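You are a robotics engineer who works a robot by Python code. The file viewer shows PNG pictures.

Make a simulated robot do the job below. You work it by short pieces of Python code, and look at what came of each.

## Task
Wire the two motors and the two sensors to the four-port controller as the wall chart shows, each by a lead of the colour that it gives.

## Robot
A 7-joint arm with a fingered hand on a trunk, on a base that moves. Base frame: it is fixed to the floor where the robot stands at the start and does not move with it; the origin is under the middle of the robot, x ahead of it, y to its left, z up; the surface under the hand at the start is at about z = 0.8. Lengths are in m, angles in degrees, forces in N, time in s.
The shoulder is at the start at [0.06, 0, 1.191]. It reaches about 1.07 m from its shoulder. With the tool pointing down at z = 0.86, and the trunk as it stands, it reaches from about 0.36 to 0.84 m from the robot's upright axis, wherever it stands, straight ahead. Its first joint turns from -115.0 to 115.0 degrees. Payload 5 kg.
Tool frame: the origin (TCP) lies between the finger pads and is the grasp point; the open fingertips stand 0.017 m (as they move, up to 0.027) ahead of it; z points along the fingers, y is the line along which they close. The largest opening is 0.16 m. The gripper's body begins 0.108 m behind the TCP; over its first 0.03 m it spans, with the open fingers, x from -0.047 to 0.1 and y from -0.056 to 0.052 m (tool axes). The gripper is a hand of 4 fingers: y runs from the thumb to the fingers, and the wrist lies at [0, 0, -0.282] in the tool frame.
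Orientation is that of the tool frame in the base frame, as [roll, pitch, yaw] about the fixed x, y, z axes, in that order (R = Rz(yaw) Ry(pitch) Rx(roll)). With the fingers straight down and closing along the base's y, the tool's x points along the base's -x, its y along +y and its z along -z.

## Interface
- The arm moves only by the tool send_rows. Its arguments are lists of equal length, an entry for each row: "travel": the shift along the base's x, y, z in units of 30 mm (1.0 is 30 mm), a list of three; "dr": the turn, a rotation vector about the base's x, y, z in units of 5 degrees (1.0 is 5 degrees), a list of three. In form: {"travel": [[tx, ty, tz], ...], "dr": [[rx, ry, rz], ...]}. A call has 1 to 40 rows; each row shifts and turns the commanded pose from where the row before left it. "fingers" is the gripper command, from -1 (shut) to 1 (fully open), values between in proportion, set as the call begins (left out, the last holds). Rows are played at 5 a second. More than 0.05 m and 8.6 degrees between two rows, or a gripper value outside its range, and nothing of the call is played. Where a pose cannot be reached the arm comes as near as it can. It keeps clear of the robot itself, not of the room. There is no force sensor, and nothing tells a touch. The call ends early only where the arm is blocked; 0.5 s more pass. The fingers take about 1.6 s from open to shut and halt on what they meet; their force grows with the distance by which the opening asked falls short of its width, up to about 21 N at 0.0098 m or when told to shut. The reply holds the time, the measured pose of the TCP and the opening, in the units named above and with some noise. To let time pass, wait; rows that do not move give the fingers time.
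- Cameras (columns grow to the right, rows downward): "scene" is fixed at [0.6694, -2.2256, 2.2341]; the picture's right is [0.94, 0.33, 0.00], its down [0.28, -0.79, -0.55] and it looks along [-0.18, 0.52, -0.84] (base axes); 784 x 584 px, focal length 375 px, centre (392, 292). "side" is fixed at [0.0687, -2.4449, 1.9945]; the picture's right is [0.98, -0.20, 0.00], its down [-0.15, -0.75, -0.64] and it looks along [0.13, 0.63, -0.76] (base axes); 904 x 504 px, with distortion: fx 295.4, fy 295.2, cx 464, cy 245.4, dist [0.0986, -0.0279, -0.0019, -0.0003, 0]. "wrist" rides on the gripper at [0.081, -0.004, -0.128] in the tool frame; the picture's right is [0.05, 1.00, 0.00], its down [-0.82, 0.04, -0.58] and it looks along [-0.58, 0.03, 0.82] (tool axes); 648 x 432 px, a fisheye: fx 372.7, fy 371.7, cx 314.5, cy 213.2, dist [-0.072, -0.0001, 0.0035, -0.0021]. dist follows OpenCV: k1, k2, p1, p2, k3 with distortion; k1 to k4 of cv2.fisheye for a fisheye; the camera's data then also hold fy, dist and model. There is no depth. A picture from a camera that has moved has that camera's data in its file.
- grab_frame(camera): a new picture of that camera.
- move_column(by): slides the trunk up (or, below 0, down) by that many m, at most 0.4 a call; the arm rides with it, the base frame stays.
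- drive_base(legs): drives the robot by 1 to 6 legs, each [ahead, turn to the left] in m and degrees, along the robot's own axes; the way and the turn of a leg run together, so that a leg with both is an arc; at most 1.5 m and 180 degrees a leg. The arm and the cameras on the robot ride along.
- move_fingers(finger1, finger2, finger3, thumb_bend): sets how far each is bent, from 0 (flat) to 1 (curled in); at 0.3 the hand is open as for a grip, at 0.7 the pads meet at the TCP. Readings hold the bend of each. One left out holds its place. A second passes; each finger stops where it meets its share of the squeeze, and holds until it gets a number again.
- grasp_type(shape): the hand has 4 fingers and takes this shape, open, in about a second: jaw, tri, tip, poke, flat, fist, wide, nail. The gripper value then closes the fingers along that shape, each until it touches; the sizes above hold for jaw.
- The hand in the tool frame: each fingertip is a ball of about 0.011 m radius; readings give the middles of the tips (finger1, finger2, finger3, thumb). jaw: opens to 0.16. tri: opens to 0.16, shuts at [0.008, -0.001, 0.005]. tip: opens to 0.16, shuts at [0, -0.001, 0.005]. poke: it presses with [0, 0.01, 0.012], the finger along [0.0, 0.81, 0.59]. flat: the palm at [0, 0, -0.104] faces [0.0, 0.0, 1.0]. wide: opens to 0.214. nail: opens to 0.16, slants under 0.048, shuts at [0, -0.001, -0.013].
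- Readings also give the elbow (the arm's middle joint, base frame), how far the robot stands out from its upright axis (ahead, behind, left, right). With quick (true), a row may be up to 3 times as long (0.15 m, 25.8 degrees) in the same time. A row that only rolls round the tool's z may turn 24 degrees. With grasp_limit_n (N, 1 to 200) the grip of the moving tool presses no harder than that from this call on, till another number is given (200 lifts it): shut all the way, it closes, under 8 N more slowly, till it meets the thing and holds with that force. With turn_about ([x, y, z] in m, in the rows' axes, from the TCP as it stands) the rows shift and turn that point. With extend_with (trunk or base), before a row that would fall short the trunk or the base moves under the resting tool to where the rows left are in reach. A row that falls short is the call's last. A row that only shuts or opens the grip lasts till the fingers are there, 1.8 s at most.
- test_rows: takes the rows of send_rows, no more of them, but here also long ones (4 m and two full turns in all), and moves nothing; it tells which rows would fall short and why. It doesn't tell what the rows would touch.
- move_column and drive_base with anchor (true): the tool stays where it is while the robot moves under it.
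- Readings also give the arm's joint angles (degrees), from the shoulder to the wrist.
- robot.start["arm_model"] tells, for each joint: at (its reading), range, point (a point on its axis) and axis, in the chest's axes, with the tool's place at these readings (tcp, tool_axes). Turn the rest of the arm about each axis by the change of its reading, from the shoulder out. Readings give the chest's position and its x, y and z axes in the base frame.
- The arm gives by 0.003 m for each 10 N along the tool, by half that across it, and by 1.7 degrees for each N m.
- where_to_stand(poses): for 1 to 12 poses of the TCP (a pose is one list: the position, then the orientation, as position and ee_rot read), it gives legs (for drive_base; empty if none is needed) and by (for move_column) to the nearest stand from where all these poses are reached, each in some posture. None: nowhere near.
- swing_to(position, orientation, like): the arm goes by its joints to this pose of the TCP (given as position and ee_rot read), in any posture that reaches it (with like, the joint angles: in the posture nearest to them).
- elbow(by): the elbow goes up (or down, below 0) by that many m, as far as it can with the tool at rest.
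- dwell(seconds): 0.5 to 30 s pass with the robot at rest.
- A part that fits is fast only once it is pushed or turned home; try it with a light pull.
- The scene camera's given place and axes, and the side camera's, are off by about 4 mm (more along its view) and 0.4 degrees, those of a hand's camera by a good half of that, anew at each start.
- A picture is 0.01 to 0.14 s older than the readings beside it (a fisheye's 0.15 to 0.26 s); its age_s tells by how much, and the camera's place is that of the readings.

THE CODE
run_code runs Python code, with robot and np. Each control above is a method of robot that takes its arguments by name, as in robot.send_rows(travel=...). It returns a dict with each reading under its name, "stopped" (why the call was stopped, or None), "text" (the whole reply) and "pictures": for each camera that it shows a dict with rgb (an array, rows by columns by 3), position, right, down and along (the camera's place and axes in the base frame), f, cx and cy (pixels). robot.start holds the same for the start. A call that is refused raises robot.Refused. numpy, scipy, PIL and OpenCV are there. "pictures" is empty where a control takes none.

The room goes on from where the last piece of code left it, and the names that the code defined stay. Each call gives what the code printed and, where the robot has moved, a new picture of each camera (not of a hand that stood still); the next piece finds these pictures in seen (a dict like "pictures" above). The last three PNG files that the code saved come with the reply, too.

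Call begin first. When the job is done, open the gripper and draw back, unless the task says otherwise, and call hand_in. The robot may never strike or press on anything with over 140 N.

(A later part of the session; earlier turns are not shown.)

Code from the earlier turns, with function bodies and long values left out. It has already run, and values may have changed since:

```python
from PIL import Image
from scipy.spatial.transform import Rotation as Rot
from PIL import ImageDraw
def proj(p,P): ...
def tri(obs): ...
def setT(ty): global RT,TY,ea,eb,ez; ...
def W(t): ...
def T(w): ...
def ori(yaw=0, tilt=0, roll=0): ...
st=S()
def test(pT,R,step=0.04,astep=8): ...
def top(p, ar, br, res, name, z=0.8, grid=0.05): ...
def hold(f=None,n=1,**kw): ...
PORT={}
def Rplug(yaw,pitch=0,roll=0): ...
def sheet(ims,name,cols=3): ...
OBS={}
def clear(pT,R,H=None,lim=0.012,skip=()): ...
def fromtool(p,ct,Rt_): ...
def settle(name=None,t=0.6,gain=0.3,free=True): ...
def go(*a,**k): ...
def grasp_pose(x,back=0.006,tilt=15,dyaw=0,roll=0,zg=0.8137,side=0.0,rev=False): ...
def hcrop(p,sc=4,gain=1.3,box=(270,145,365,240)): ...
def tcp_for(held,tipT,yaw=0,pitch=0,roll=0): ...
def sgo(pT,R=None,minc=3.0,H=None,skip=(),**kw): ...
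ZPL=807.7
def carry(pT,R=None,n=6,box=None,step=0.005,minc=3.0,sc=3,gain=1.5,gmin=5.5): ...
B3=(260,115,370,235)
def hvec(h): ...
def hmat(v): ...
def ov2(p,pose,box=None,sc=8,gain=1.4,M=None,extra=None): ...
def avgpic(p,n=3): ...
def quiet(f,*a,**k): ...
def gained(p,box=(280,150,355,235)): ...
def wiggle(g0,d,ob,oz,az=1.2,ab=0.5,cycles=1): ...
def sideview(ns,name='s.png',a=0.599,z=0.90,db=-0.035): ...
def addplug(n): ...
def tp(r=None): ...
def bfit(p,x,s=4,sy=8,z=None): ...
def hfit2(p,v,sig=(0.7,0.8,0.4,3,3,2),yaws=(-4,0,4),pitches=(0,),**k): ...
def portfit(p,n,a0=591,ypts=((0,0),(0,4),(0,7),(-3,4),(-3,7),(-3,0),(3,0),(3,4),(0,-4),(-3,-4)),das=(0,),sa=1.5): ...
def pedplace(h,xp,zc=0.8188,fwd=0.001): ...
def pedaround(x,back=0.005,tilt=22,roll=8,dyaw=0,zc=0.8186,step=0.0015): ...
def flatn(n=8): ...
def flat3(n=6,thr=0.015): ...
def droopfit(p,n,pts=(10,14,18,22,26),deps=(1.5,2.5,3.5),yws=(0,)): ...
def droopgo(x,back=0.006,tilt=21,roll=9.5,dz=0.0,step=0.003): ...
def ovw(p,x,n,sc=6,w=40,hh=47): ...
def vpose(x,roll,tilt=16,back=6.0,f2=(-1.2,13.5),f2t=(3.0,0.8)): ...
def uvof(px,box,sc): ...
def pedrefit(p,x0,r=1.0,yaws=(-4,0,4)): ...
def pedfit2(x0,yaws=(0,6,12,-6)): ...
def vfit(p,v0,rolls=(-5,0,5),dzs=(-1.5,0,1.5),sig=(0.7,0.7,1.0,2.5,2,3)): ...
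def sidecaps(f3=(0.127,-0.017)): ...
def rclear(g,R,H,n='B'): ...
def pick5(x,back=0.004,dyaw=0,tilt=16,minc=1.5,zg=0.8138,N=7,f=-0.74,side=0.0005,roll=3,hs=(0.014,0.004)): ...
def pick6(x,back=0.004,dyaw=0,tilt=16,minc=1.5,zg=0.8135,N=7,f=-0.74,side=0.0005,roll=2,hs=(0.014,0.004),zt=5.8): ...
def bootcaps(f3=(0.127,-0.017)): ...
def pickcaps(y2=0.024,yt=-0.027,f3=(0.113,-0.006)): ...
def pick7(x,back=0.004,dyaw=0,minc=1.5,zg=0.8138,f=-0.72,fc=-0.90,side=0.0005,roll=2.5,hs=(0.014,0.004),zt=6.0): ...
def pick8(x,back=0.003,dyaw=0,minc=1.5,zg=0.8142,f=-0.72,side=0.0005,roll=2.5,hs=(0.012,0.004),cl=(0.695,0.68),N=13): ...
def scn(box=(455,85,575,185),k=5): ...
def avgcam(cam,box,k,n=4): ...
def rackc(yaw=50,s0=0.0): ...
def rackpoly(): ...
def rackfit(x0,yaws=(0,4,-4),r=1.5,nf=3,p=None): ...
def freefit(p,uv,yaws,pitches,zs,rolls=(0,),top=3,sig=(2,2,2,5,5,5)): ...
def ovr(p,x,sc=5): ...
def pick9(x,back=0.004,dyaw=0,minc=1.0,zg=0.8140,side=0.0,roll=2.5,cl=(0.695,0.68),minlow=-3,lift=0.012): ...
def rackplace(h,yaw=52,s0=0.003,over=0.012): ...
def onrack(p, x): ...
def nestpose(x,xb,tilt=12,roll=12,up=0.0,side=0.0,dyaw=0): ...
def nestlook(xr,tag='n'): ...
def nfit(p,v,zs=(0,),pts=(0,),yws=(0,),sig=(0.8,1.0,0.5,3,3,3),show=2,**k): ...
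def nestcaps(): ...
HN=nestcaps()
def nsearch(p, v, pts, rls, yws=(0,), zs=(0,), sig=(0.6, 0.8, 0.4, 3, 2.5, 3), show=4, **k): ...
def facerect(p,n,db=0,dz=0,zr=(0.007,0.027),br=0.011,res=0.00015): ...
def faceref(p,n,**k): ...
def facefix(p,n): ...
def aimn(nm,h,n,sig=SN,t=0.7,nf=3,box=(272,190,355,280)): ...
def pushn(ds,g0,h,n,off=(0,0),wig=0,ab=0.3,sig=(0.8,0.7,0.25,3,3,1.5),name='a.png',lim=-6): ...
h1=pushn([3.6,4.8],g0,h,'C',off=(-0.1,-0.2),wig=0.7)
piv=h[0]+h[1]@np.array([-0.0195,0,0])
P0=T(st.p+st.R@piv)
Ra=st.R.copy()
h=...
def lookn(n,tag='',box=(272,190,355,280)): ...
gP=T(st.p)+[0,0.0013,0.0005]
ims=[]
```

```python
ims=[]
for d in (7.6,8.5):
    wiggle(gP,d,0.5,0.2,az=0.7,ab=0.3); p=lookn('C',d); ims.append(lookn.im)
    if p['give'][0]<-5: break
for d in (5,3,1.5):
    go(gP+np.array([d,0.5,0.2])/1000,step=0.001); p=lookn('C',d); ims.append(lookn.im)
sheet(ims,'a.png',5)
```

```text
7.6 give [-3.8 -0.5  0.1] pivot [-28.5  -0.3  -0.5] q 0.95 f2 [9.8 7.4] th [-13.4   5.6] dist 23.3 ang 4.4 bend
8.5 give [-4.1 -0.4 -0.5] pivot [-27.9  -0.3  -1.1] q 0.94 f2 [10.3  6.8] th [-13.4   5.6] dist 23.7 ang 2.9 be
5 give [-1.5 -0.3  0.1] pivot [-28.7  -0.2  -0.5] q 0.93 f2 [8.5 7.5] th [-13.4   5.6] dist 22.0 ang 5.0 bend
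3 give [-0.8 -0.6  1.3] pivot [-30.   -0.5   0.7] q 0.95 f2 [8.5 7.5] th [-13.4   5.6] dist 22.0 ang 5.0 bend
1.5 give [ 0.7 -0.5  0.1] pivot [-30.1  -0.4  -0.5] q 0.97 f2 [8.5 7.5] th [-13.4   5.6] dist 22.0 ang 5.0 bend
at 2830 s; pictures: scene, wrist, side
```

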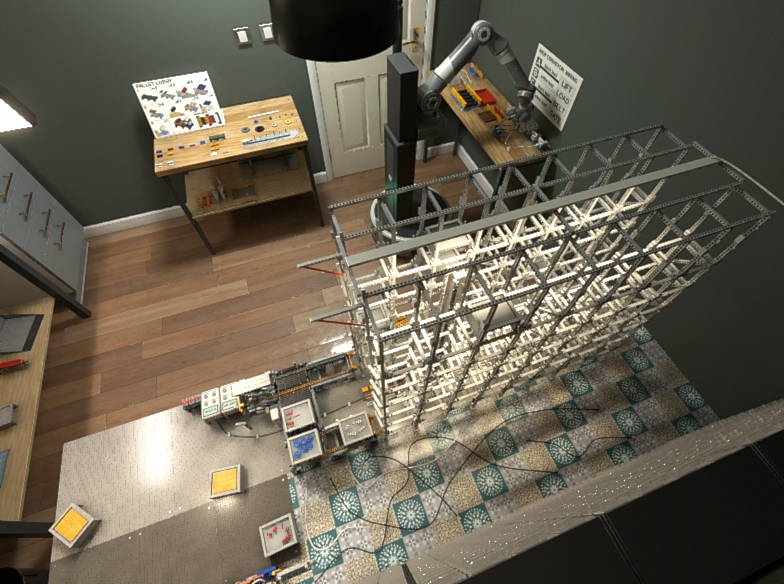

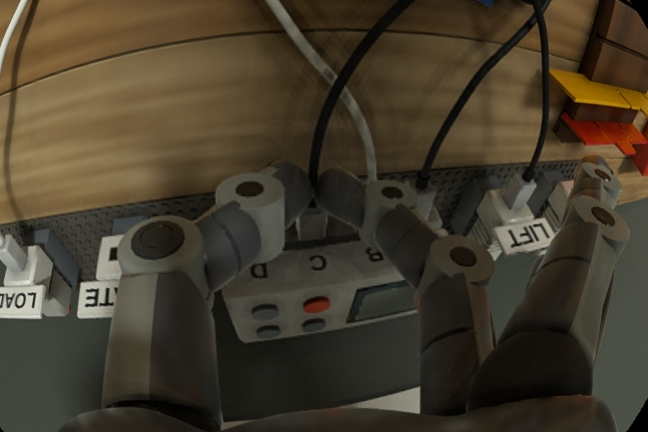

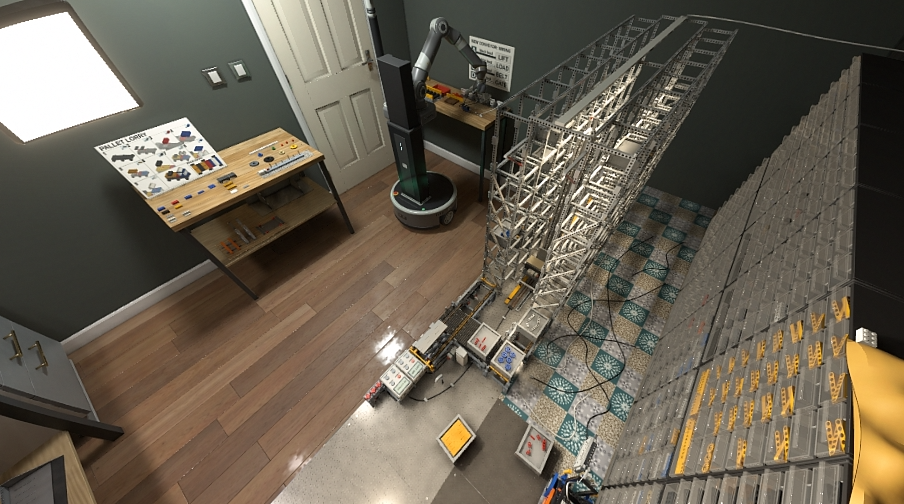

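```python
wiggle(gP,6.0,0.5,0.2,az=0.7,ab=0.3); wiggle(gP,8.0,0.5,0.2,az=0.7,ab=0.3); p=lookn('C',8.0)
go(gP+np.array([5.0,0.5,0.2])/1000,step=0.001)
hold(None,1,grasp_limit_n=200); st.last=robot.move_fingers(finger2=0.675,thumb_bend=0.665); st.last=robot.move_fingers(finger2=0.675,thumb_bend=0.665); print(tp())
zt=T(st.R[:,2]); go(T(st.p)+[-0.004,0,0.001],step=0.001); go(T(st.p)+[-0.004,0,0.03],step=0.003); go(T(st.p)+[-0.005,0,0.04],step=0.01)
addplug('C'); hold(1,3); sideview(['C','B'],'s.png')
```

```text
8.0 give [-5.2 -0.9  0.4] pivot [-29.5  -0.7  -0.2] q 0.92 f2 [8.5 7.5] th [-13.4   5.6] dist 22.0 ang 5.0 bend
f2 [12.3  7.5] th [-20.5   4.1] dist 33.0 ang 5.9 bend [0.0, 0.69, 0.01, 0.66]
clear {'th/wall': 6.1}
clear {'th/wall': 6.1}
at 2854 s; pictures: scene, wrist, side, s.png
```

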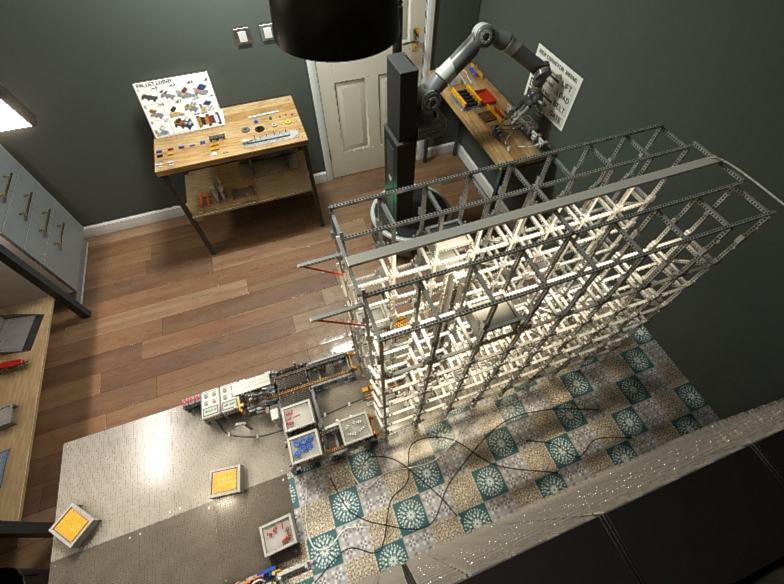

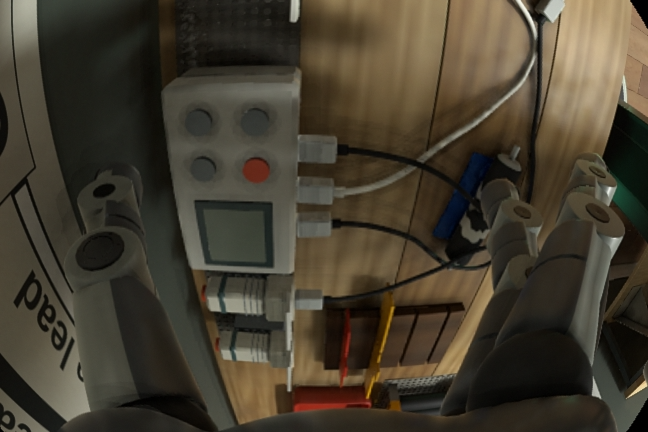

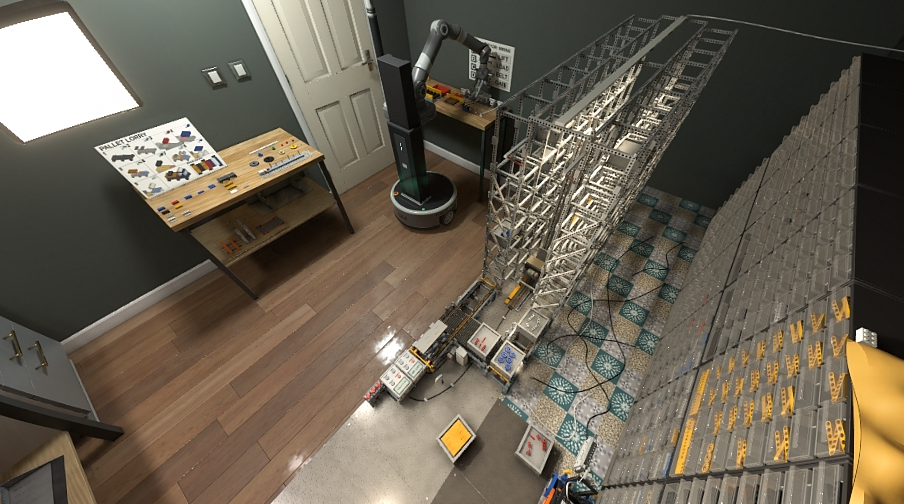

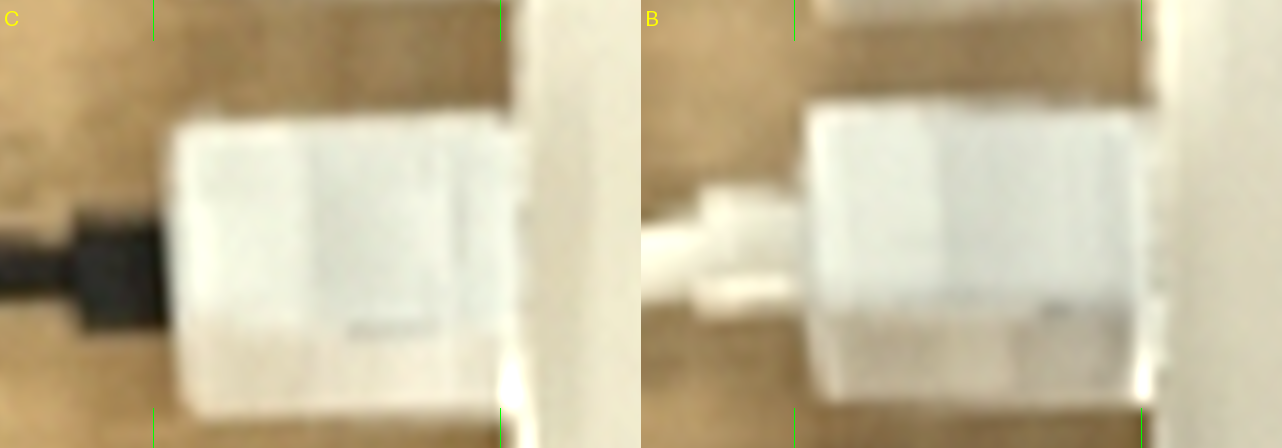

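```python
sgo([0.56,-0.33,0.93],step=0.025,minc=3); VP=[]
for pos,Rr_ in (([0.57,-0.25,0.905],ori(90,0,0)),([0.52,-0.27,0.90],ori(70,0,0)),([0.56,-0.222,0.895],ori(0,0,0))):
    sgo([pos[0],pos[1],0.93],Rr_,step=0.025,astep=7,minc=3); sgo(pos,Rr_,step=0.015,minc=3); VP.append(avgpic(quiet(settle,'rd'),3))
def gridcrop(p,P,w=70,sc=4):
    c=proj(p,W(P)).astype(int); bx=(c[0]-w,c[1]-w,c[0]+w,c[1]+w)
    im=Image.fromarray(gained(p)['rgb'].astype(np.uint8)).crop(bx).resize((2*w*sc,2*w*sc),Image.BICUBIC); d=ImageDraw.Draw(im)
    for k in range(0,2*w+1,10):
        d.line([(k*sc,0),(k*sc,8)],fill=(0,255,0)); d.text((k*sc+2,8),str(bx[0]+k),fill=(0,255,0)); d.line([(0,k*sc),(8,k*sc)],fill=(0,255,0)); d.text((10,k*sc),str(bx[1]+k),fill=(0,255,0))
    print(bx); return im
sheet([gridcrop(p,[0.557,-0.225,0.837],w=75) for p in VP],'a.png',3)
```

```text
clear {'th/wall': 6.5}
clear {'th/LIFTlab': 7.0}
clear {'th/LIFTlab': 7.1}
(np.int64(257), np.int64(96), np.int64(407), np.int64(246))
(np.int64(203), np.int64(137), np.int64(353), np.int64(287))
(np.int64(232), np.int64(59), np.int64(382), np.int64(209))
at 2865 s; pictures: scene, wrist, side, a.png
```

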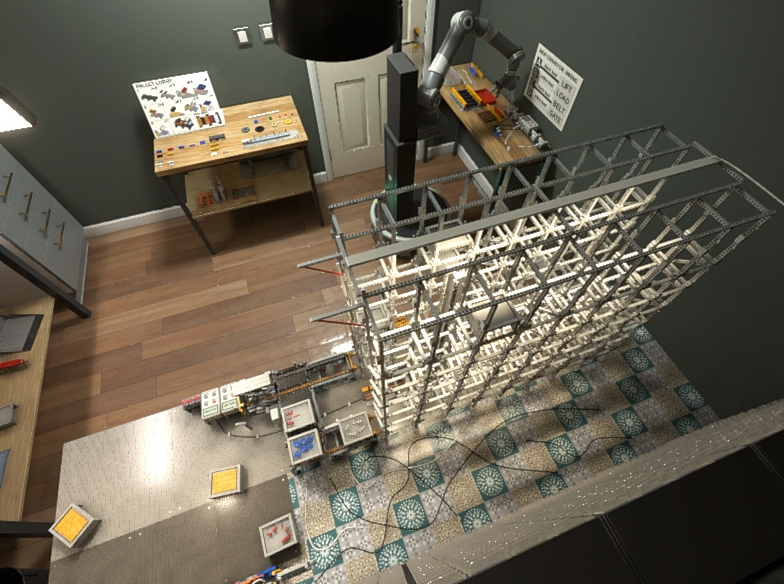

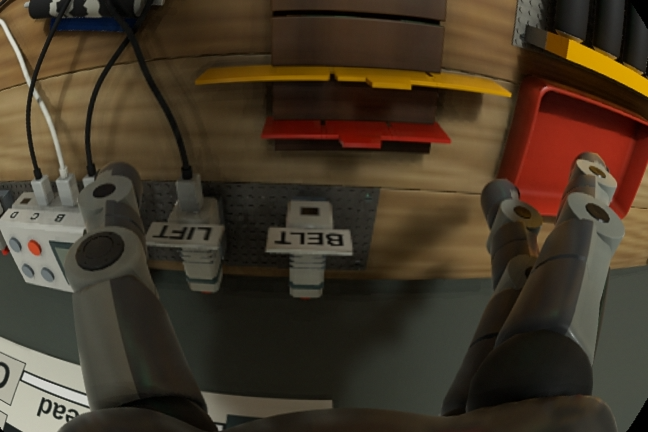

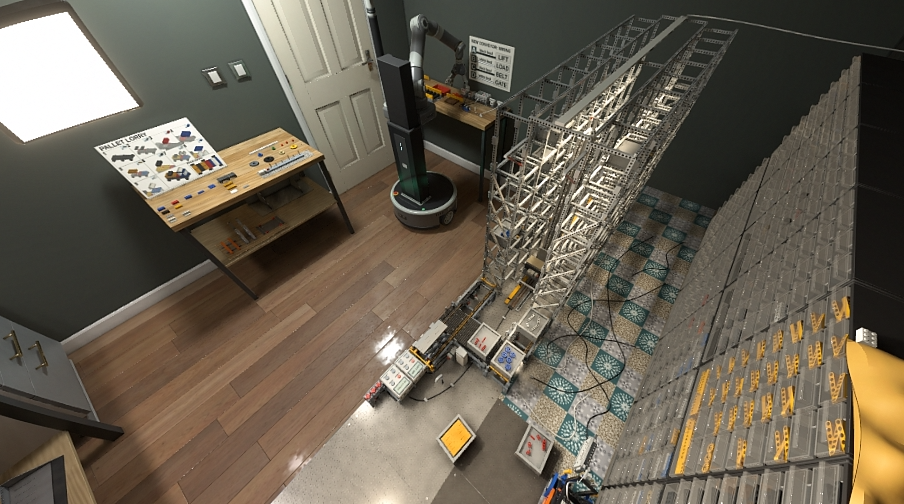

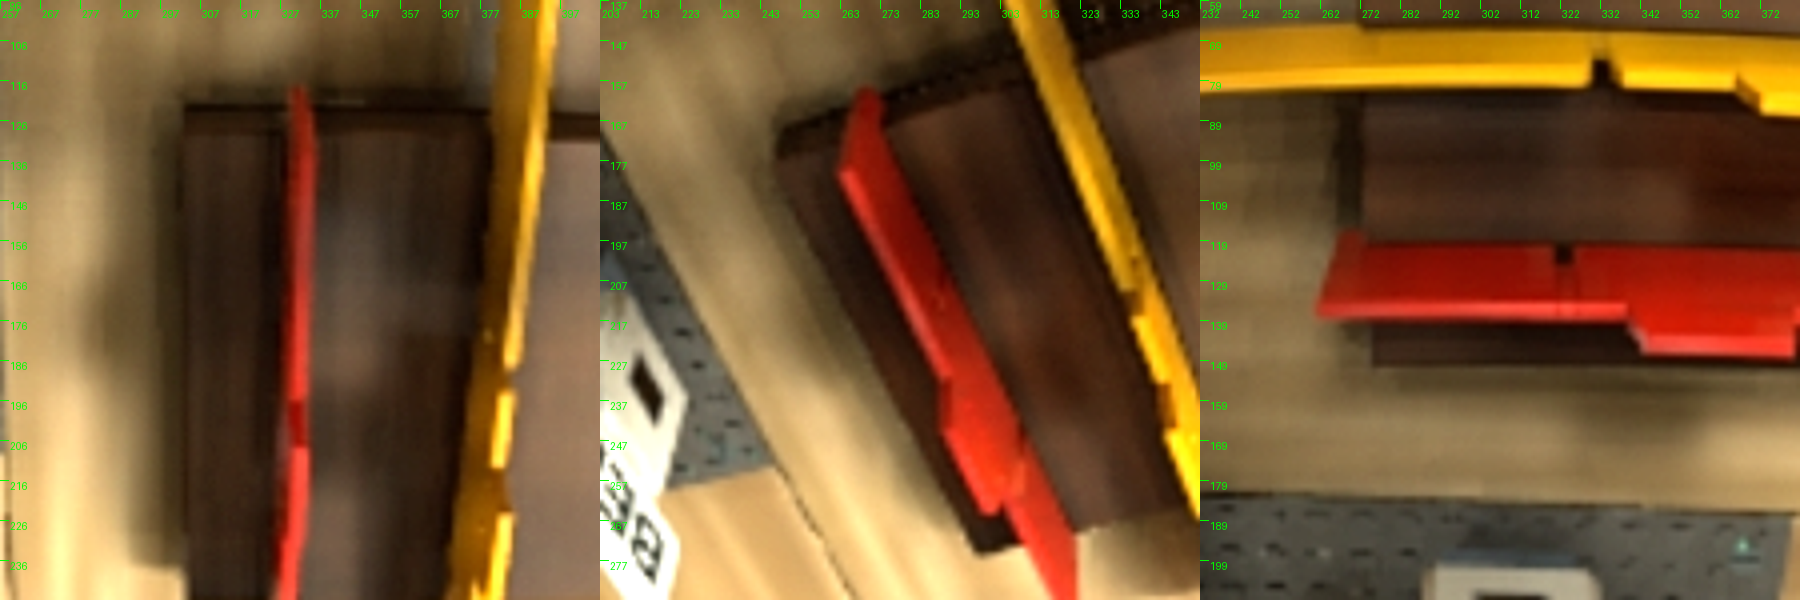

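```python
PT={}
for nm,uvs in (('end',[(333.3,133.5),(264.3,180.8),(261,136)]),('tabbase',[(331,195.5),(288.8,231),(338.5,136.5)]),('tabtop',[(331.8,207.3),(289.3,244.5),(342.3,145.3)])):
    X,e=tri(list(zip(VP,[np.array(u) for u in uvs]))); PT[nm]=T(X); print(nm,np.round(T(X),4),e)
d=PT['tabbase']-PT['end']; ang=np.degrees(np.arctan2(-d[0],d[1])); print(ang,PORT['BELT'])
Rr=Rot.from_euler('z',ang,degrees=True).as_matrix(); zt=(PT['end'][2]+PT['tabbase'][2])/2
OBS['red']=(np.r_[PT['end'][:2],0]+Rr@np.array([0,0.057,0])+[0,0,(zt+0.8)/2],np.array([0.0014,0.057,(zt-0.8)/2]),Rr)
OBS['redtab']=(np.r_[PT['tabbase'][:2],0]+Rr@np.array([0,0.0115,0])+[0,0,(PT['tabtop'][2]+0.8)/2],np.array([0.0014,0.0115,(PT['tabtop'][2]-0.8)/2]),Rr)
hN=hmat([-19.9,0.1,12,-15.3,1.8,-11])
for tl in (0,15):
  hN=hmat([-21*np.cos(np.radians(tl)),0,6.6+21*np.sin(np.radians(tl)),-tl,0,-8])
  for pt in (0,-6,-10):
    for d in (-0.002,0.001,0.004,0.009):
        g,R=tcp_for(hN,PORT['BELT']+[d,0,0],pitch=pt); print(tl,pt,d,clear(g,R,HN,lim=0.003))
```

```text
end [ 0.5579 -0.2505  0.8376] [array([0.7, 0.2]), array([-1.3,  0.1]), array([ 0.3, -0.7])]
tabbase [ 0.5565 -0.2083  0.8369] [array([ 0.1, -0.7]), array([-0.6,  1.1]), array([ 0., -1.])]
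tabtop [ 0.5563 -0.207   0.8489] [array([ 0.3, -0.2]), array([-1. ,  0.6]), array([ 0.1, -1. ])]
1.949780861996914 [ 0.60627303 -0.22184492  0.8358977 ]
0 0 -0.002 {'f2/red': -4.7, 'th/red': -6.6, 'f2/redtab': -4.7}
0 0 0.001 {'f2/red': -1.7, 'th/red': -3.6, 'f2/redtab': -1.7}
0 0 0.004 {'f2/red': 1.3, 'th/red': -0.6, 'f2/redtab': 1.3}
0 0 0.009 {}
0 -6 -0.002 {'f2/red': -3.7, 'th/red': -6.0, 'f2/redtab': -3.9}
0 -6 0.001 {'f2/red': -0.9, 'th/red': -3.1, 'f2/redtab': -0.9}
0 -6 0.004 {'f2/red': 2.0, 'th/red': -0.2, 'f2/redtab': 2.1}
0 -6 0.009 {}
0 -10 -0.002 {'f2/red': -1.8, 'th/red': -4.4, 'f2/redtab': -3.2}
0 -10 0.001 {'f2/red': 0.6, 'th/red': -1.8, 'f2/redtab': -0.3}
0 -10 0.004 {'th/red': 0.9, 'f2/redtab': 2.6}
0 -10 0.009 {}
15 0 -0.002 {'f2/red': -4.8, 'th/red': -7.6, 'f2/redtab': -7.3}
15 0 0.001 {'f2/red': -1.8, 'th/red': -4.9, 'f2/redtab': -4.5}
15 0 0.004 {'f2/red': 1.0, 'th/red': -2.0, 'f2/redtab': -1.6}
15 0 0.009 {'th/red': 2.7}
15 -6 -0.002 {'f2/red': -3.5, 'th/red': -6.3, 'f2/redtab': -5.2}
15 -6 0.001 {'f2/red': -0.7, 'th/red': -3.4, 'f2/redtab': -2.2}
15 -6 0.004 {'f2/red': 2.2, 'th/red': -0.4, 'f2/redtab': 0.7}
15 -6 0.009 {}
15 -10 -0.002 {'f2/red': -1.6, 'th/red': -4.6, 'f2/redtab': -4.1}
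15 -10 0.001 {'f2/red': 0.8, 'th/red': -2.1, 'f2/redtab': -1.1}
15 -10 0.004 {'th/red': 0.6, 'f2/redtab': 1.9}
15 -10 0.009 {}
at 2865 s; pictures: none, as the robot has not moved
```

```python
sgo([0.52,-0.25,0.95],step=0.02,minc=3); sgo([0.42,-0.45,0.95],ori(0,0,0),step=0.025,astep=6,minc=3); pA=avgpic(quiet(settle,'ovA_'),3)
top(gained(pA),(0.33,0.66),(-0.66,-0.22),0.0004,'a.png',z=0.808,grid=0.05)
```

```text
at 2869 s; pictures: scene, wrist, side, a.png
```

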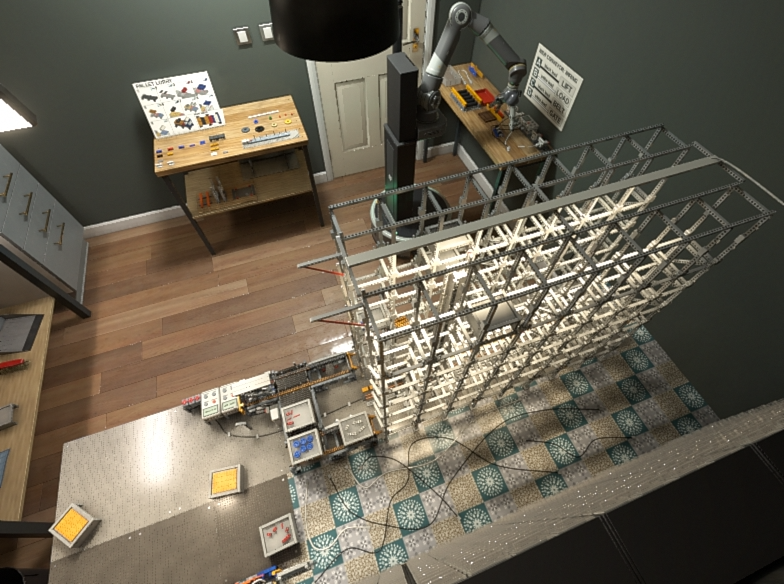

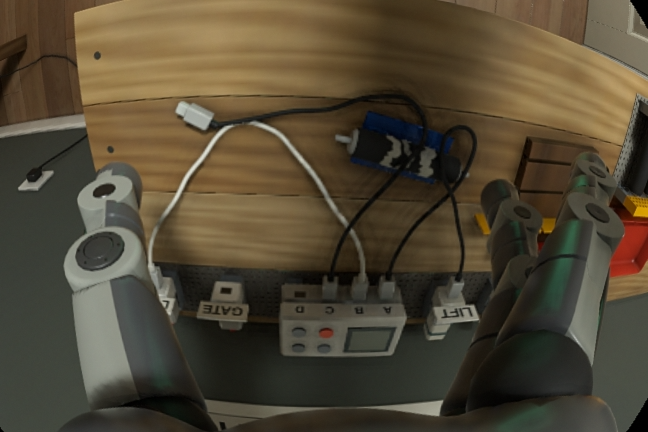

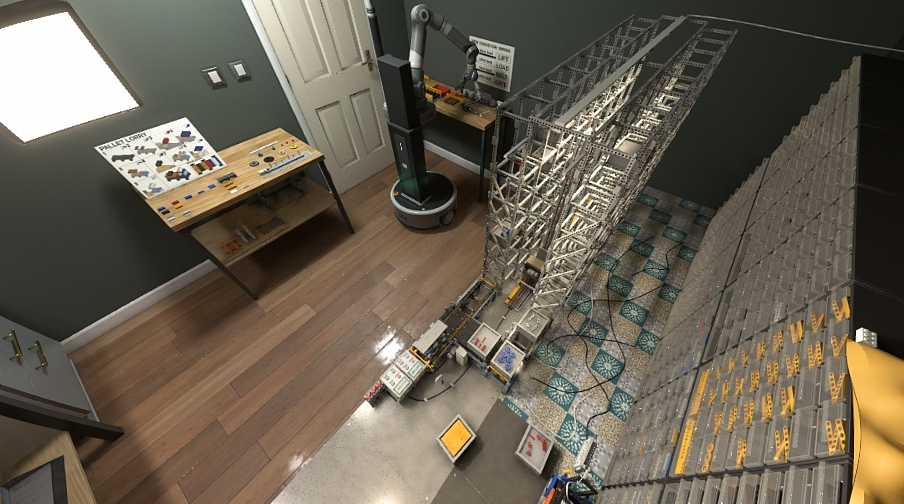

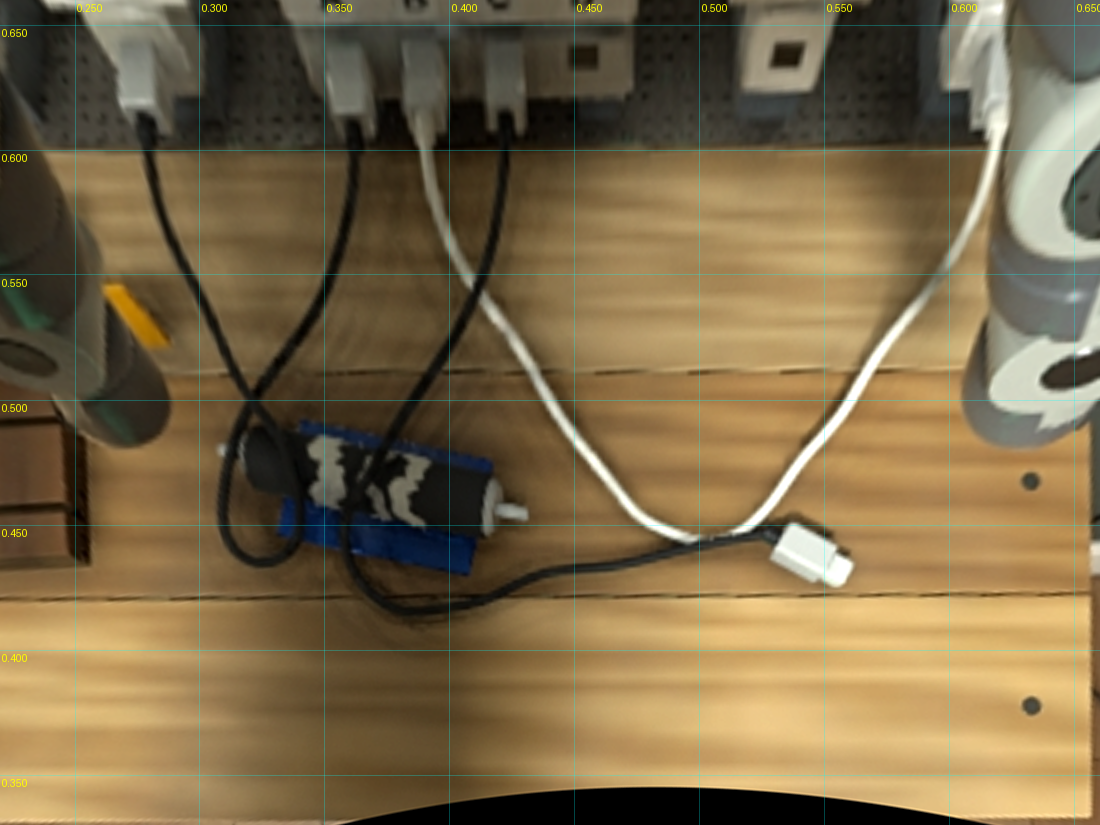

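```python
x=bfit(pA,[440,-541,ZPL,-118,0,0],s=3,sy=8)
hold(-0.72,4); g,R=grasp_pose(x,back=0.003,tilt=0,dyaw=-103-x[3],zg=0.8138,side=0.0005,roll=2.5)
print({k:v for k,v in clear(g,R,pickcaps(),lim=0.010).items() if 'table' not in k})
sgo([g[0],g[1],0.93],ori(-50,0,0),step=0.025,astep=7,minc=3); print(test(g+[0,0,0.03],R)[:100]); sgo([g[0],g[1],0.91],R,step=0.025,astep=7,minc=3); sgo(g+[0,0,0.035],R,step=0.015,minc=3)
p=avgpic(settle('k1'),3); x=bfit(p,x,s=3,sy=8); ovr(p,x).save('a.png'); print(test(g,R)[:60])
```

```text
bfit [ 439.  -541.5  807.7 -118.5] grey 0.24 n 46 med 0.16
{}
every row is in reach
fingertips at the last pose, as now bent (base frame): [[0.775, -0.058, 0.864]
k1 T [ 0.4412 -0.5387  0.8536] dev [ 1.1  0.8 -0.3] rot [-0.1 -0.2  0.2] f2 [0.0001, 0.0208, 0.0056] th [0.0003, -0.024, 0.0039] J [-17, 44, -57, 112, -114, -59, 144]
bfit [ 438.6 -541.5  807.7 -119.8] grey 0.35 n 53 med 0.34
every row is in reach
fingertips at the last pose, as now be
at 2879 s; pictures: scene, wrist, side, a.png
```

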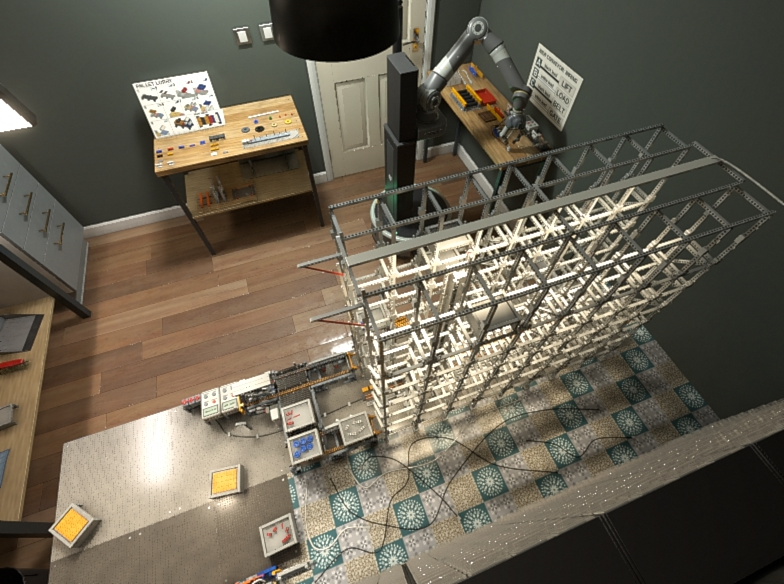

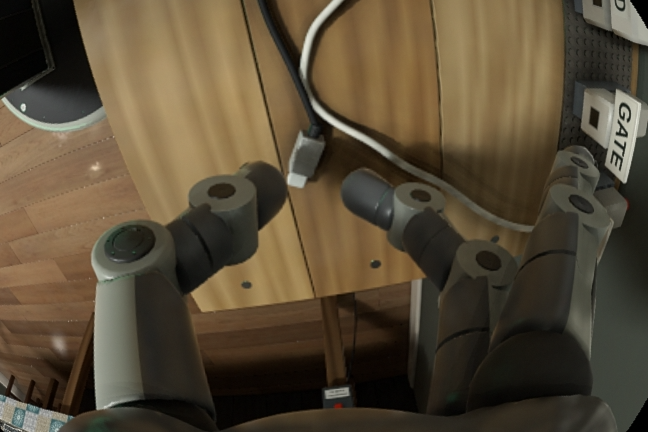

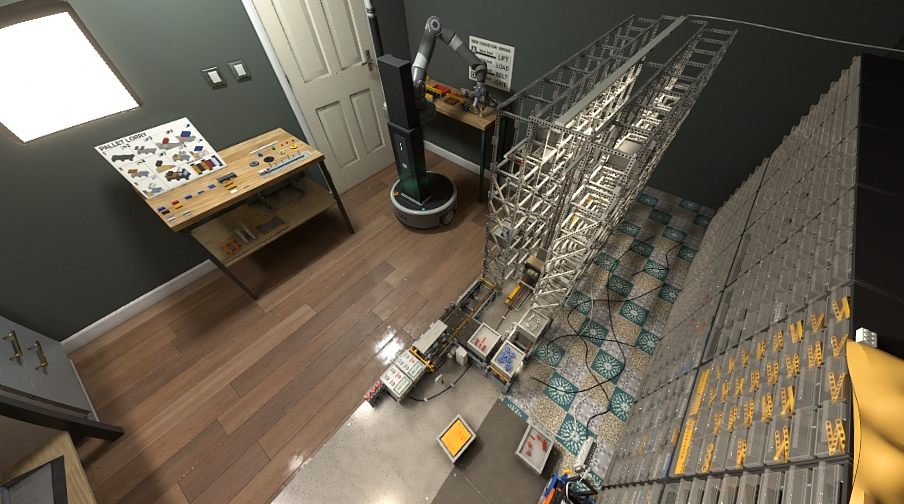

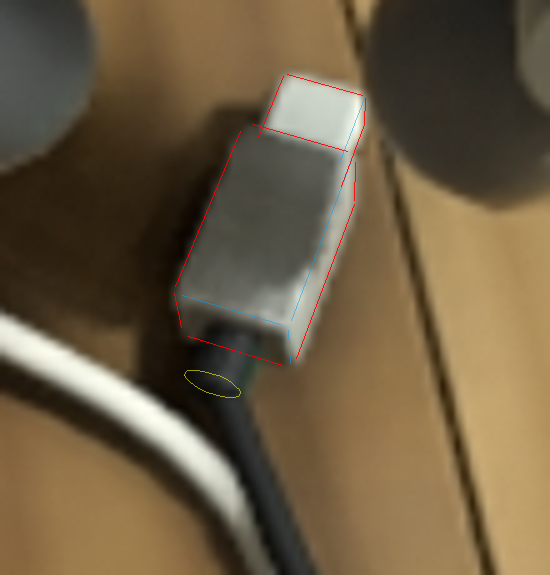

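```python
print([ (j['range']) for j in robot.start['arm_model']['joints']] if 'joints' in robot.start['arm_model'] else list(robot.start['arm_model'].keys()))
g,R=grasp_pose(x,back=0.002,tilt=0,dyaw=6,zg=0.8138,side=0.0005,roll=2.5); t=test(g,R); print(t[:50],{k:v for k,v in clear(g,R,pickcaps(),lim=0.010).items() if 'table' not in k})
if t.startswith('every'): h=pick6(x,back=0.002,dyaw=6,tilt=0,roll=2.5,zg=0.8138,zt=6.0,f=-0.75,N=6,minc=1.0); print(st.last['joint angles'])
```

```text
['at', 'range', 'point', 'axis', 'slides', 'tcp', 'tool_axes']
every row is in reach
fingertips at the last pose, {}
bfit [ 439.  -541.2  807.7 -120.1] grey 0.35 n 52 med 0.31
clear {'th/table': 3.0, 'f2/table': 5.2}
bfit [ 439.6 -540.3  807.7 -120. ] grey 0.36 n 41 med 0.21
clear {'f2/table': 1.4, 'th/table': -0.9}
bfit [ 438.9 -541.7  807.7 -119.5] grey 0.37 n 49 med 0.26
before [-2.5 -0.3 11.9  0.2 -5.5 -2.4] [-5.2 20.6  7.3] [ -0.3 -22.    6.4] dev [-0.6 -0.8  0.7]
bfit [ 438.9 -541.7  807.7 -119.4] grey 0.38 n 50 med 0.25
before [-2.5 -0.1 11.9  0.3 -5.3 -2.4] [-5.1 20.4  7.3] [ -0.3 -22.1   6.4] dev [-0.7 -0.7  1.5]
gap 7.9
clear {'f2/table': 3.9, 'th/table': 1.6}
gaps [np.float64(8.7)] [0.0004 0.0145 0.0058] [ 0.     -0.0182  0.0047]
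h [-2.7 -1.  11.9  0.4 -2.8  0.8] n 40 med 0.14 pads [-3.8 15.4  5.9] [ -1.8 -17.2   7.4]
[-17.5, 45.5, -57.2, 112.0, -112.4, -58.0, 153.3]
at 2893 s; pictures: scene, wrist, side, a.png
```

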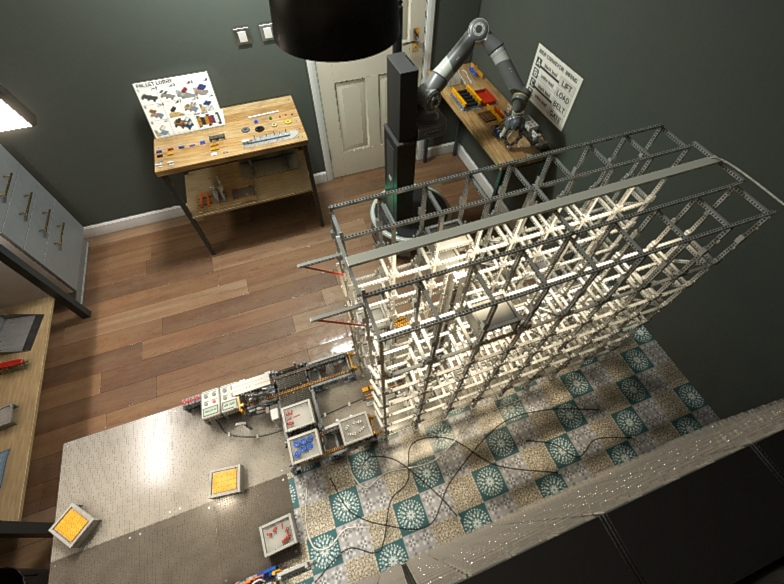

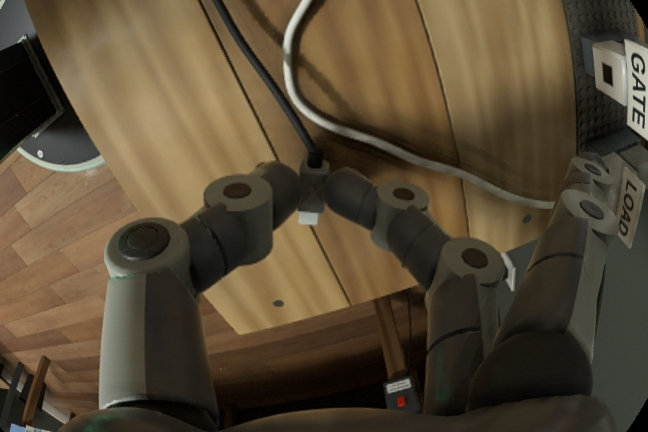

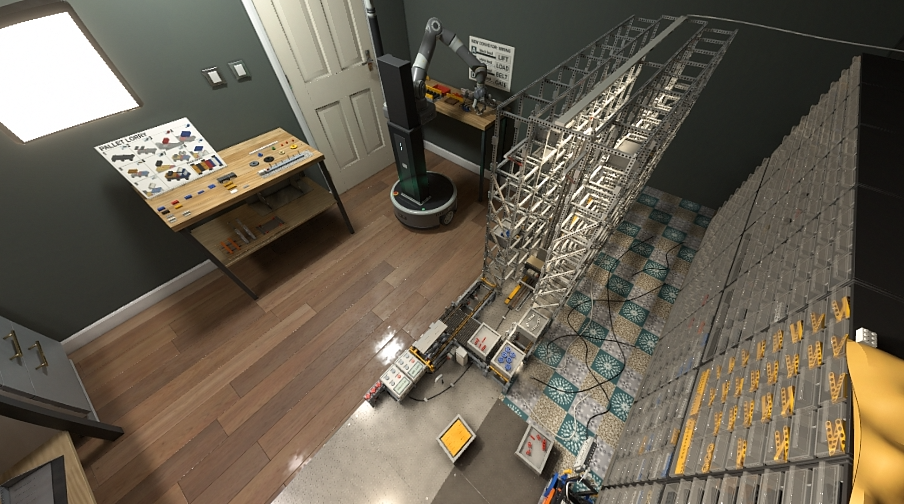

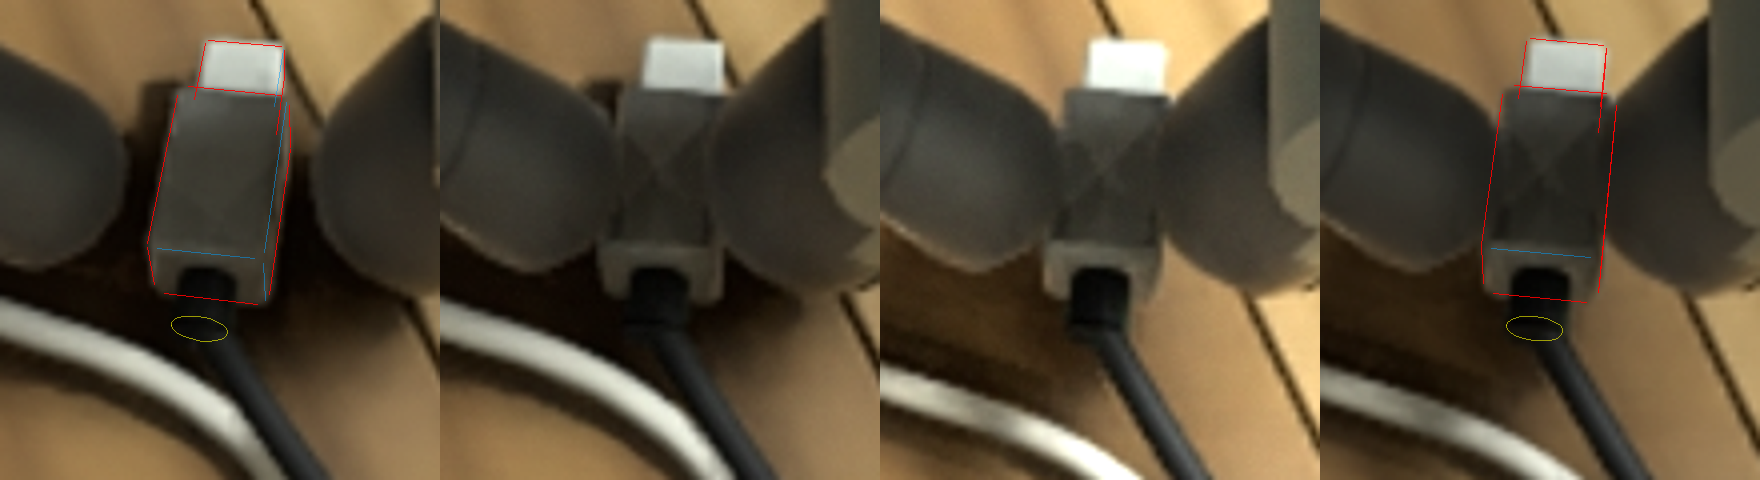

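```python
S=[]; ims=[]
for pos,yw in (([0.43,-0.54,0.90],-100),([0.42,-0.52,1.0],-80),([0.42,-0.45,1.075],-25),([0.39,-0.34,1.03],40),([0.385,-0.27,0.95],70)):
    ims+=carry(pos,ori(yw,0,2.5),n=1,box=B3,minc=3,step=0.012); S.append(avgcam('scene',(465,80,545,170),4,2))
    if not carry.ok: break
sheet(S,'c.png',5); sheet(ims,'a.png',5)
```

```text
gaps [np.float64(8.7)] [0.0004 0.0145 0.0058] [ 0.     -0.0182  0.0047]
gaps [np.float64(8.7)] [0.0004 0.0145 0.0058] [ 0.     -0.0182  0.0047]
gaps [np.float64(8.7)] [0.0004 0.0145 0.0058] [ 0.     -0.0182  0.0047]
gaps [np.float64(8.7)] [0.0004 0.0145 0.0058] [ 0.     -0.0182  0.0047]
gaps [np.float64(8.7)] [0.0004 0.0145 0.0058] [ 0.     -0.0182  0.0047]
at 2913 s; pictures: scene, wrist, side, c.png, a.png
```

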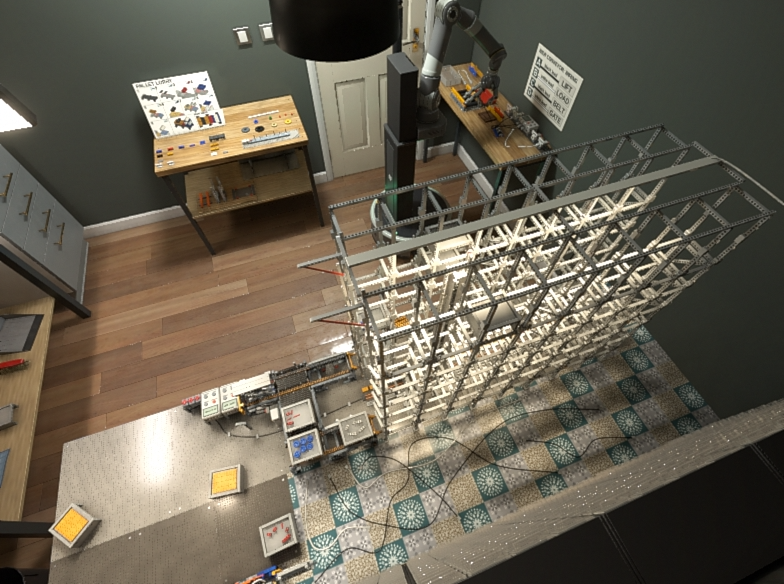

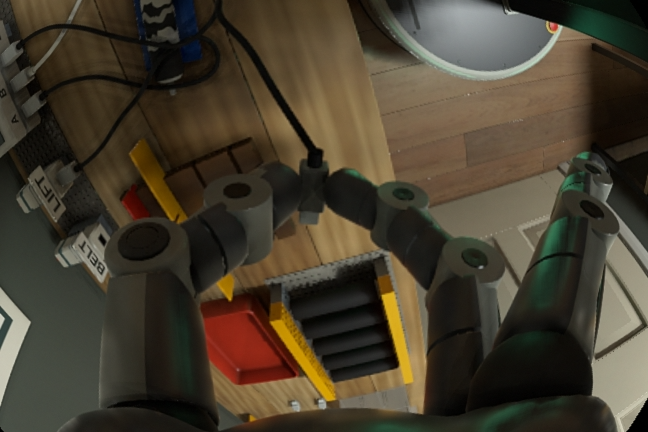

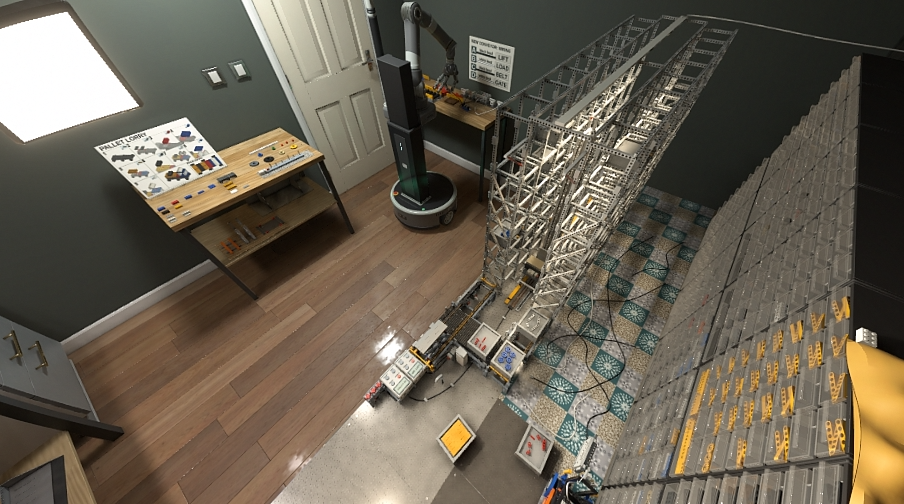

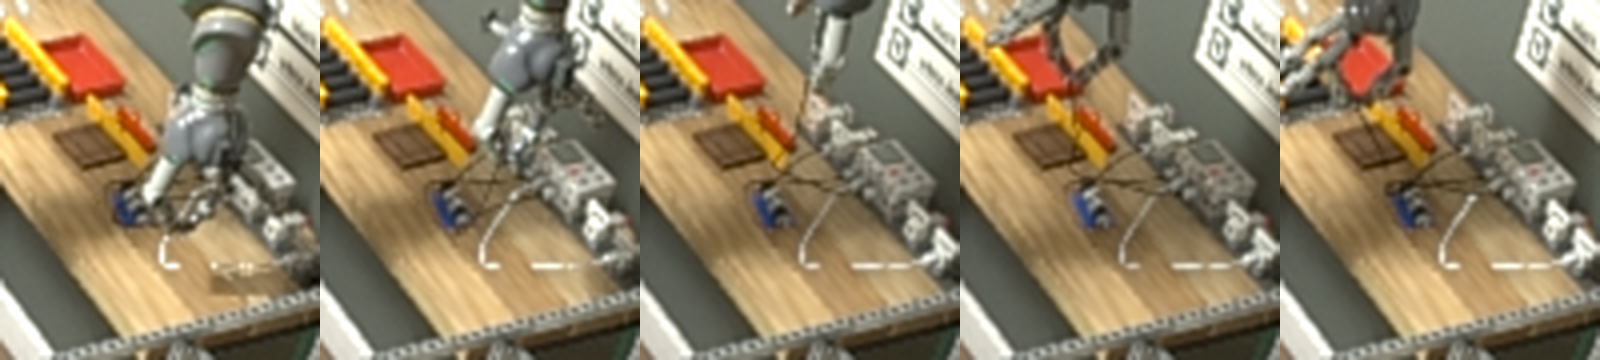

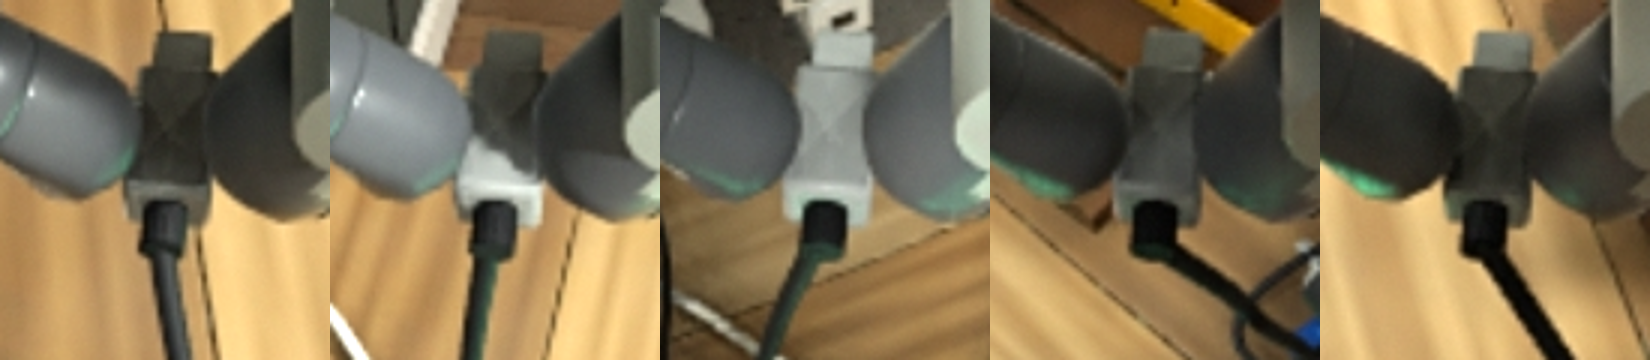

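```python
ims=carry([0.41,-0.25,0.875],ori(62,0,2.5),n=2,box=B3,minc=3,step=0.008)
p=avgpic(quiet(settle,'g3'),3); h=hfit2(p,hvec(h),yaws=(-3,0,3),pitches=(0,3)); sheet([ov2(gained(p),fromtool(p,*h),box=B3,sc=4,gain=1.0),avgcam('scene',(465,100,545,170),7,3)],'a.png',2)
```

```text
gaps [np.float64(8.7), np.float64(8.7)] [0.0004 0.0145 0.0058] [ 0.     -0.0182  0.0047]
h [-2.8 -1.  12.   1.1 -2.   0.1] n 47 med 0.18 pads [-3.6 15.4  6.2] [ -2.1 -17.3   7.4]
at 2917 s; pictures: scene, wrist, side, a.png
```

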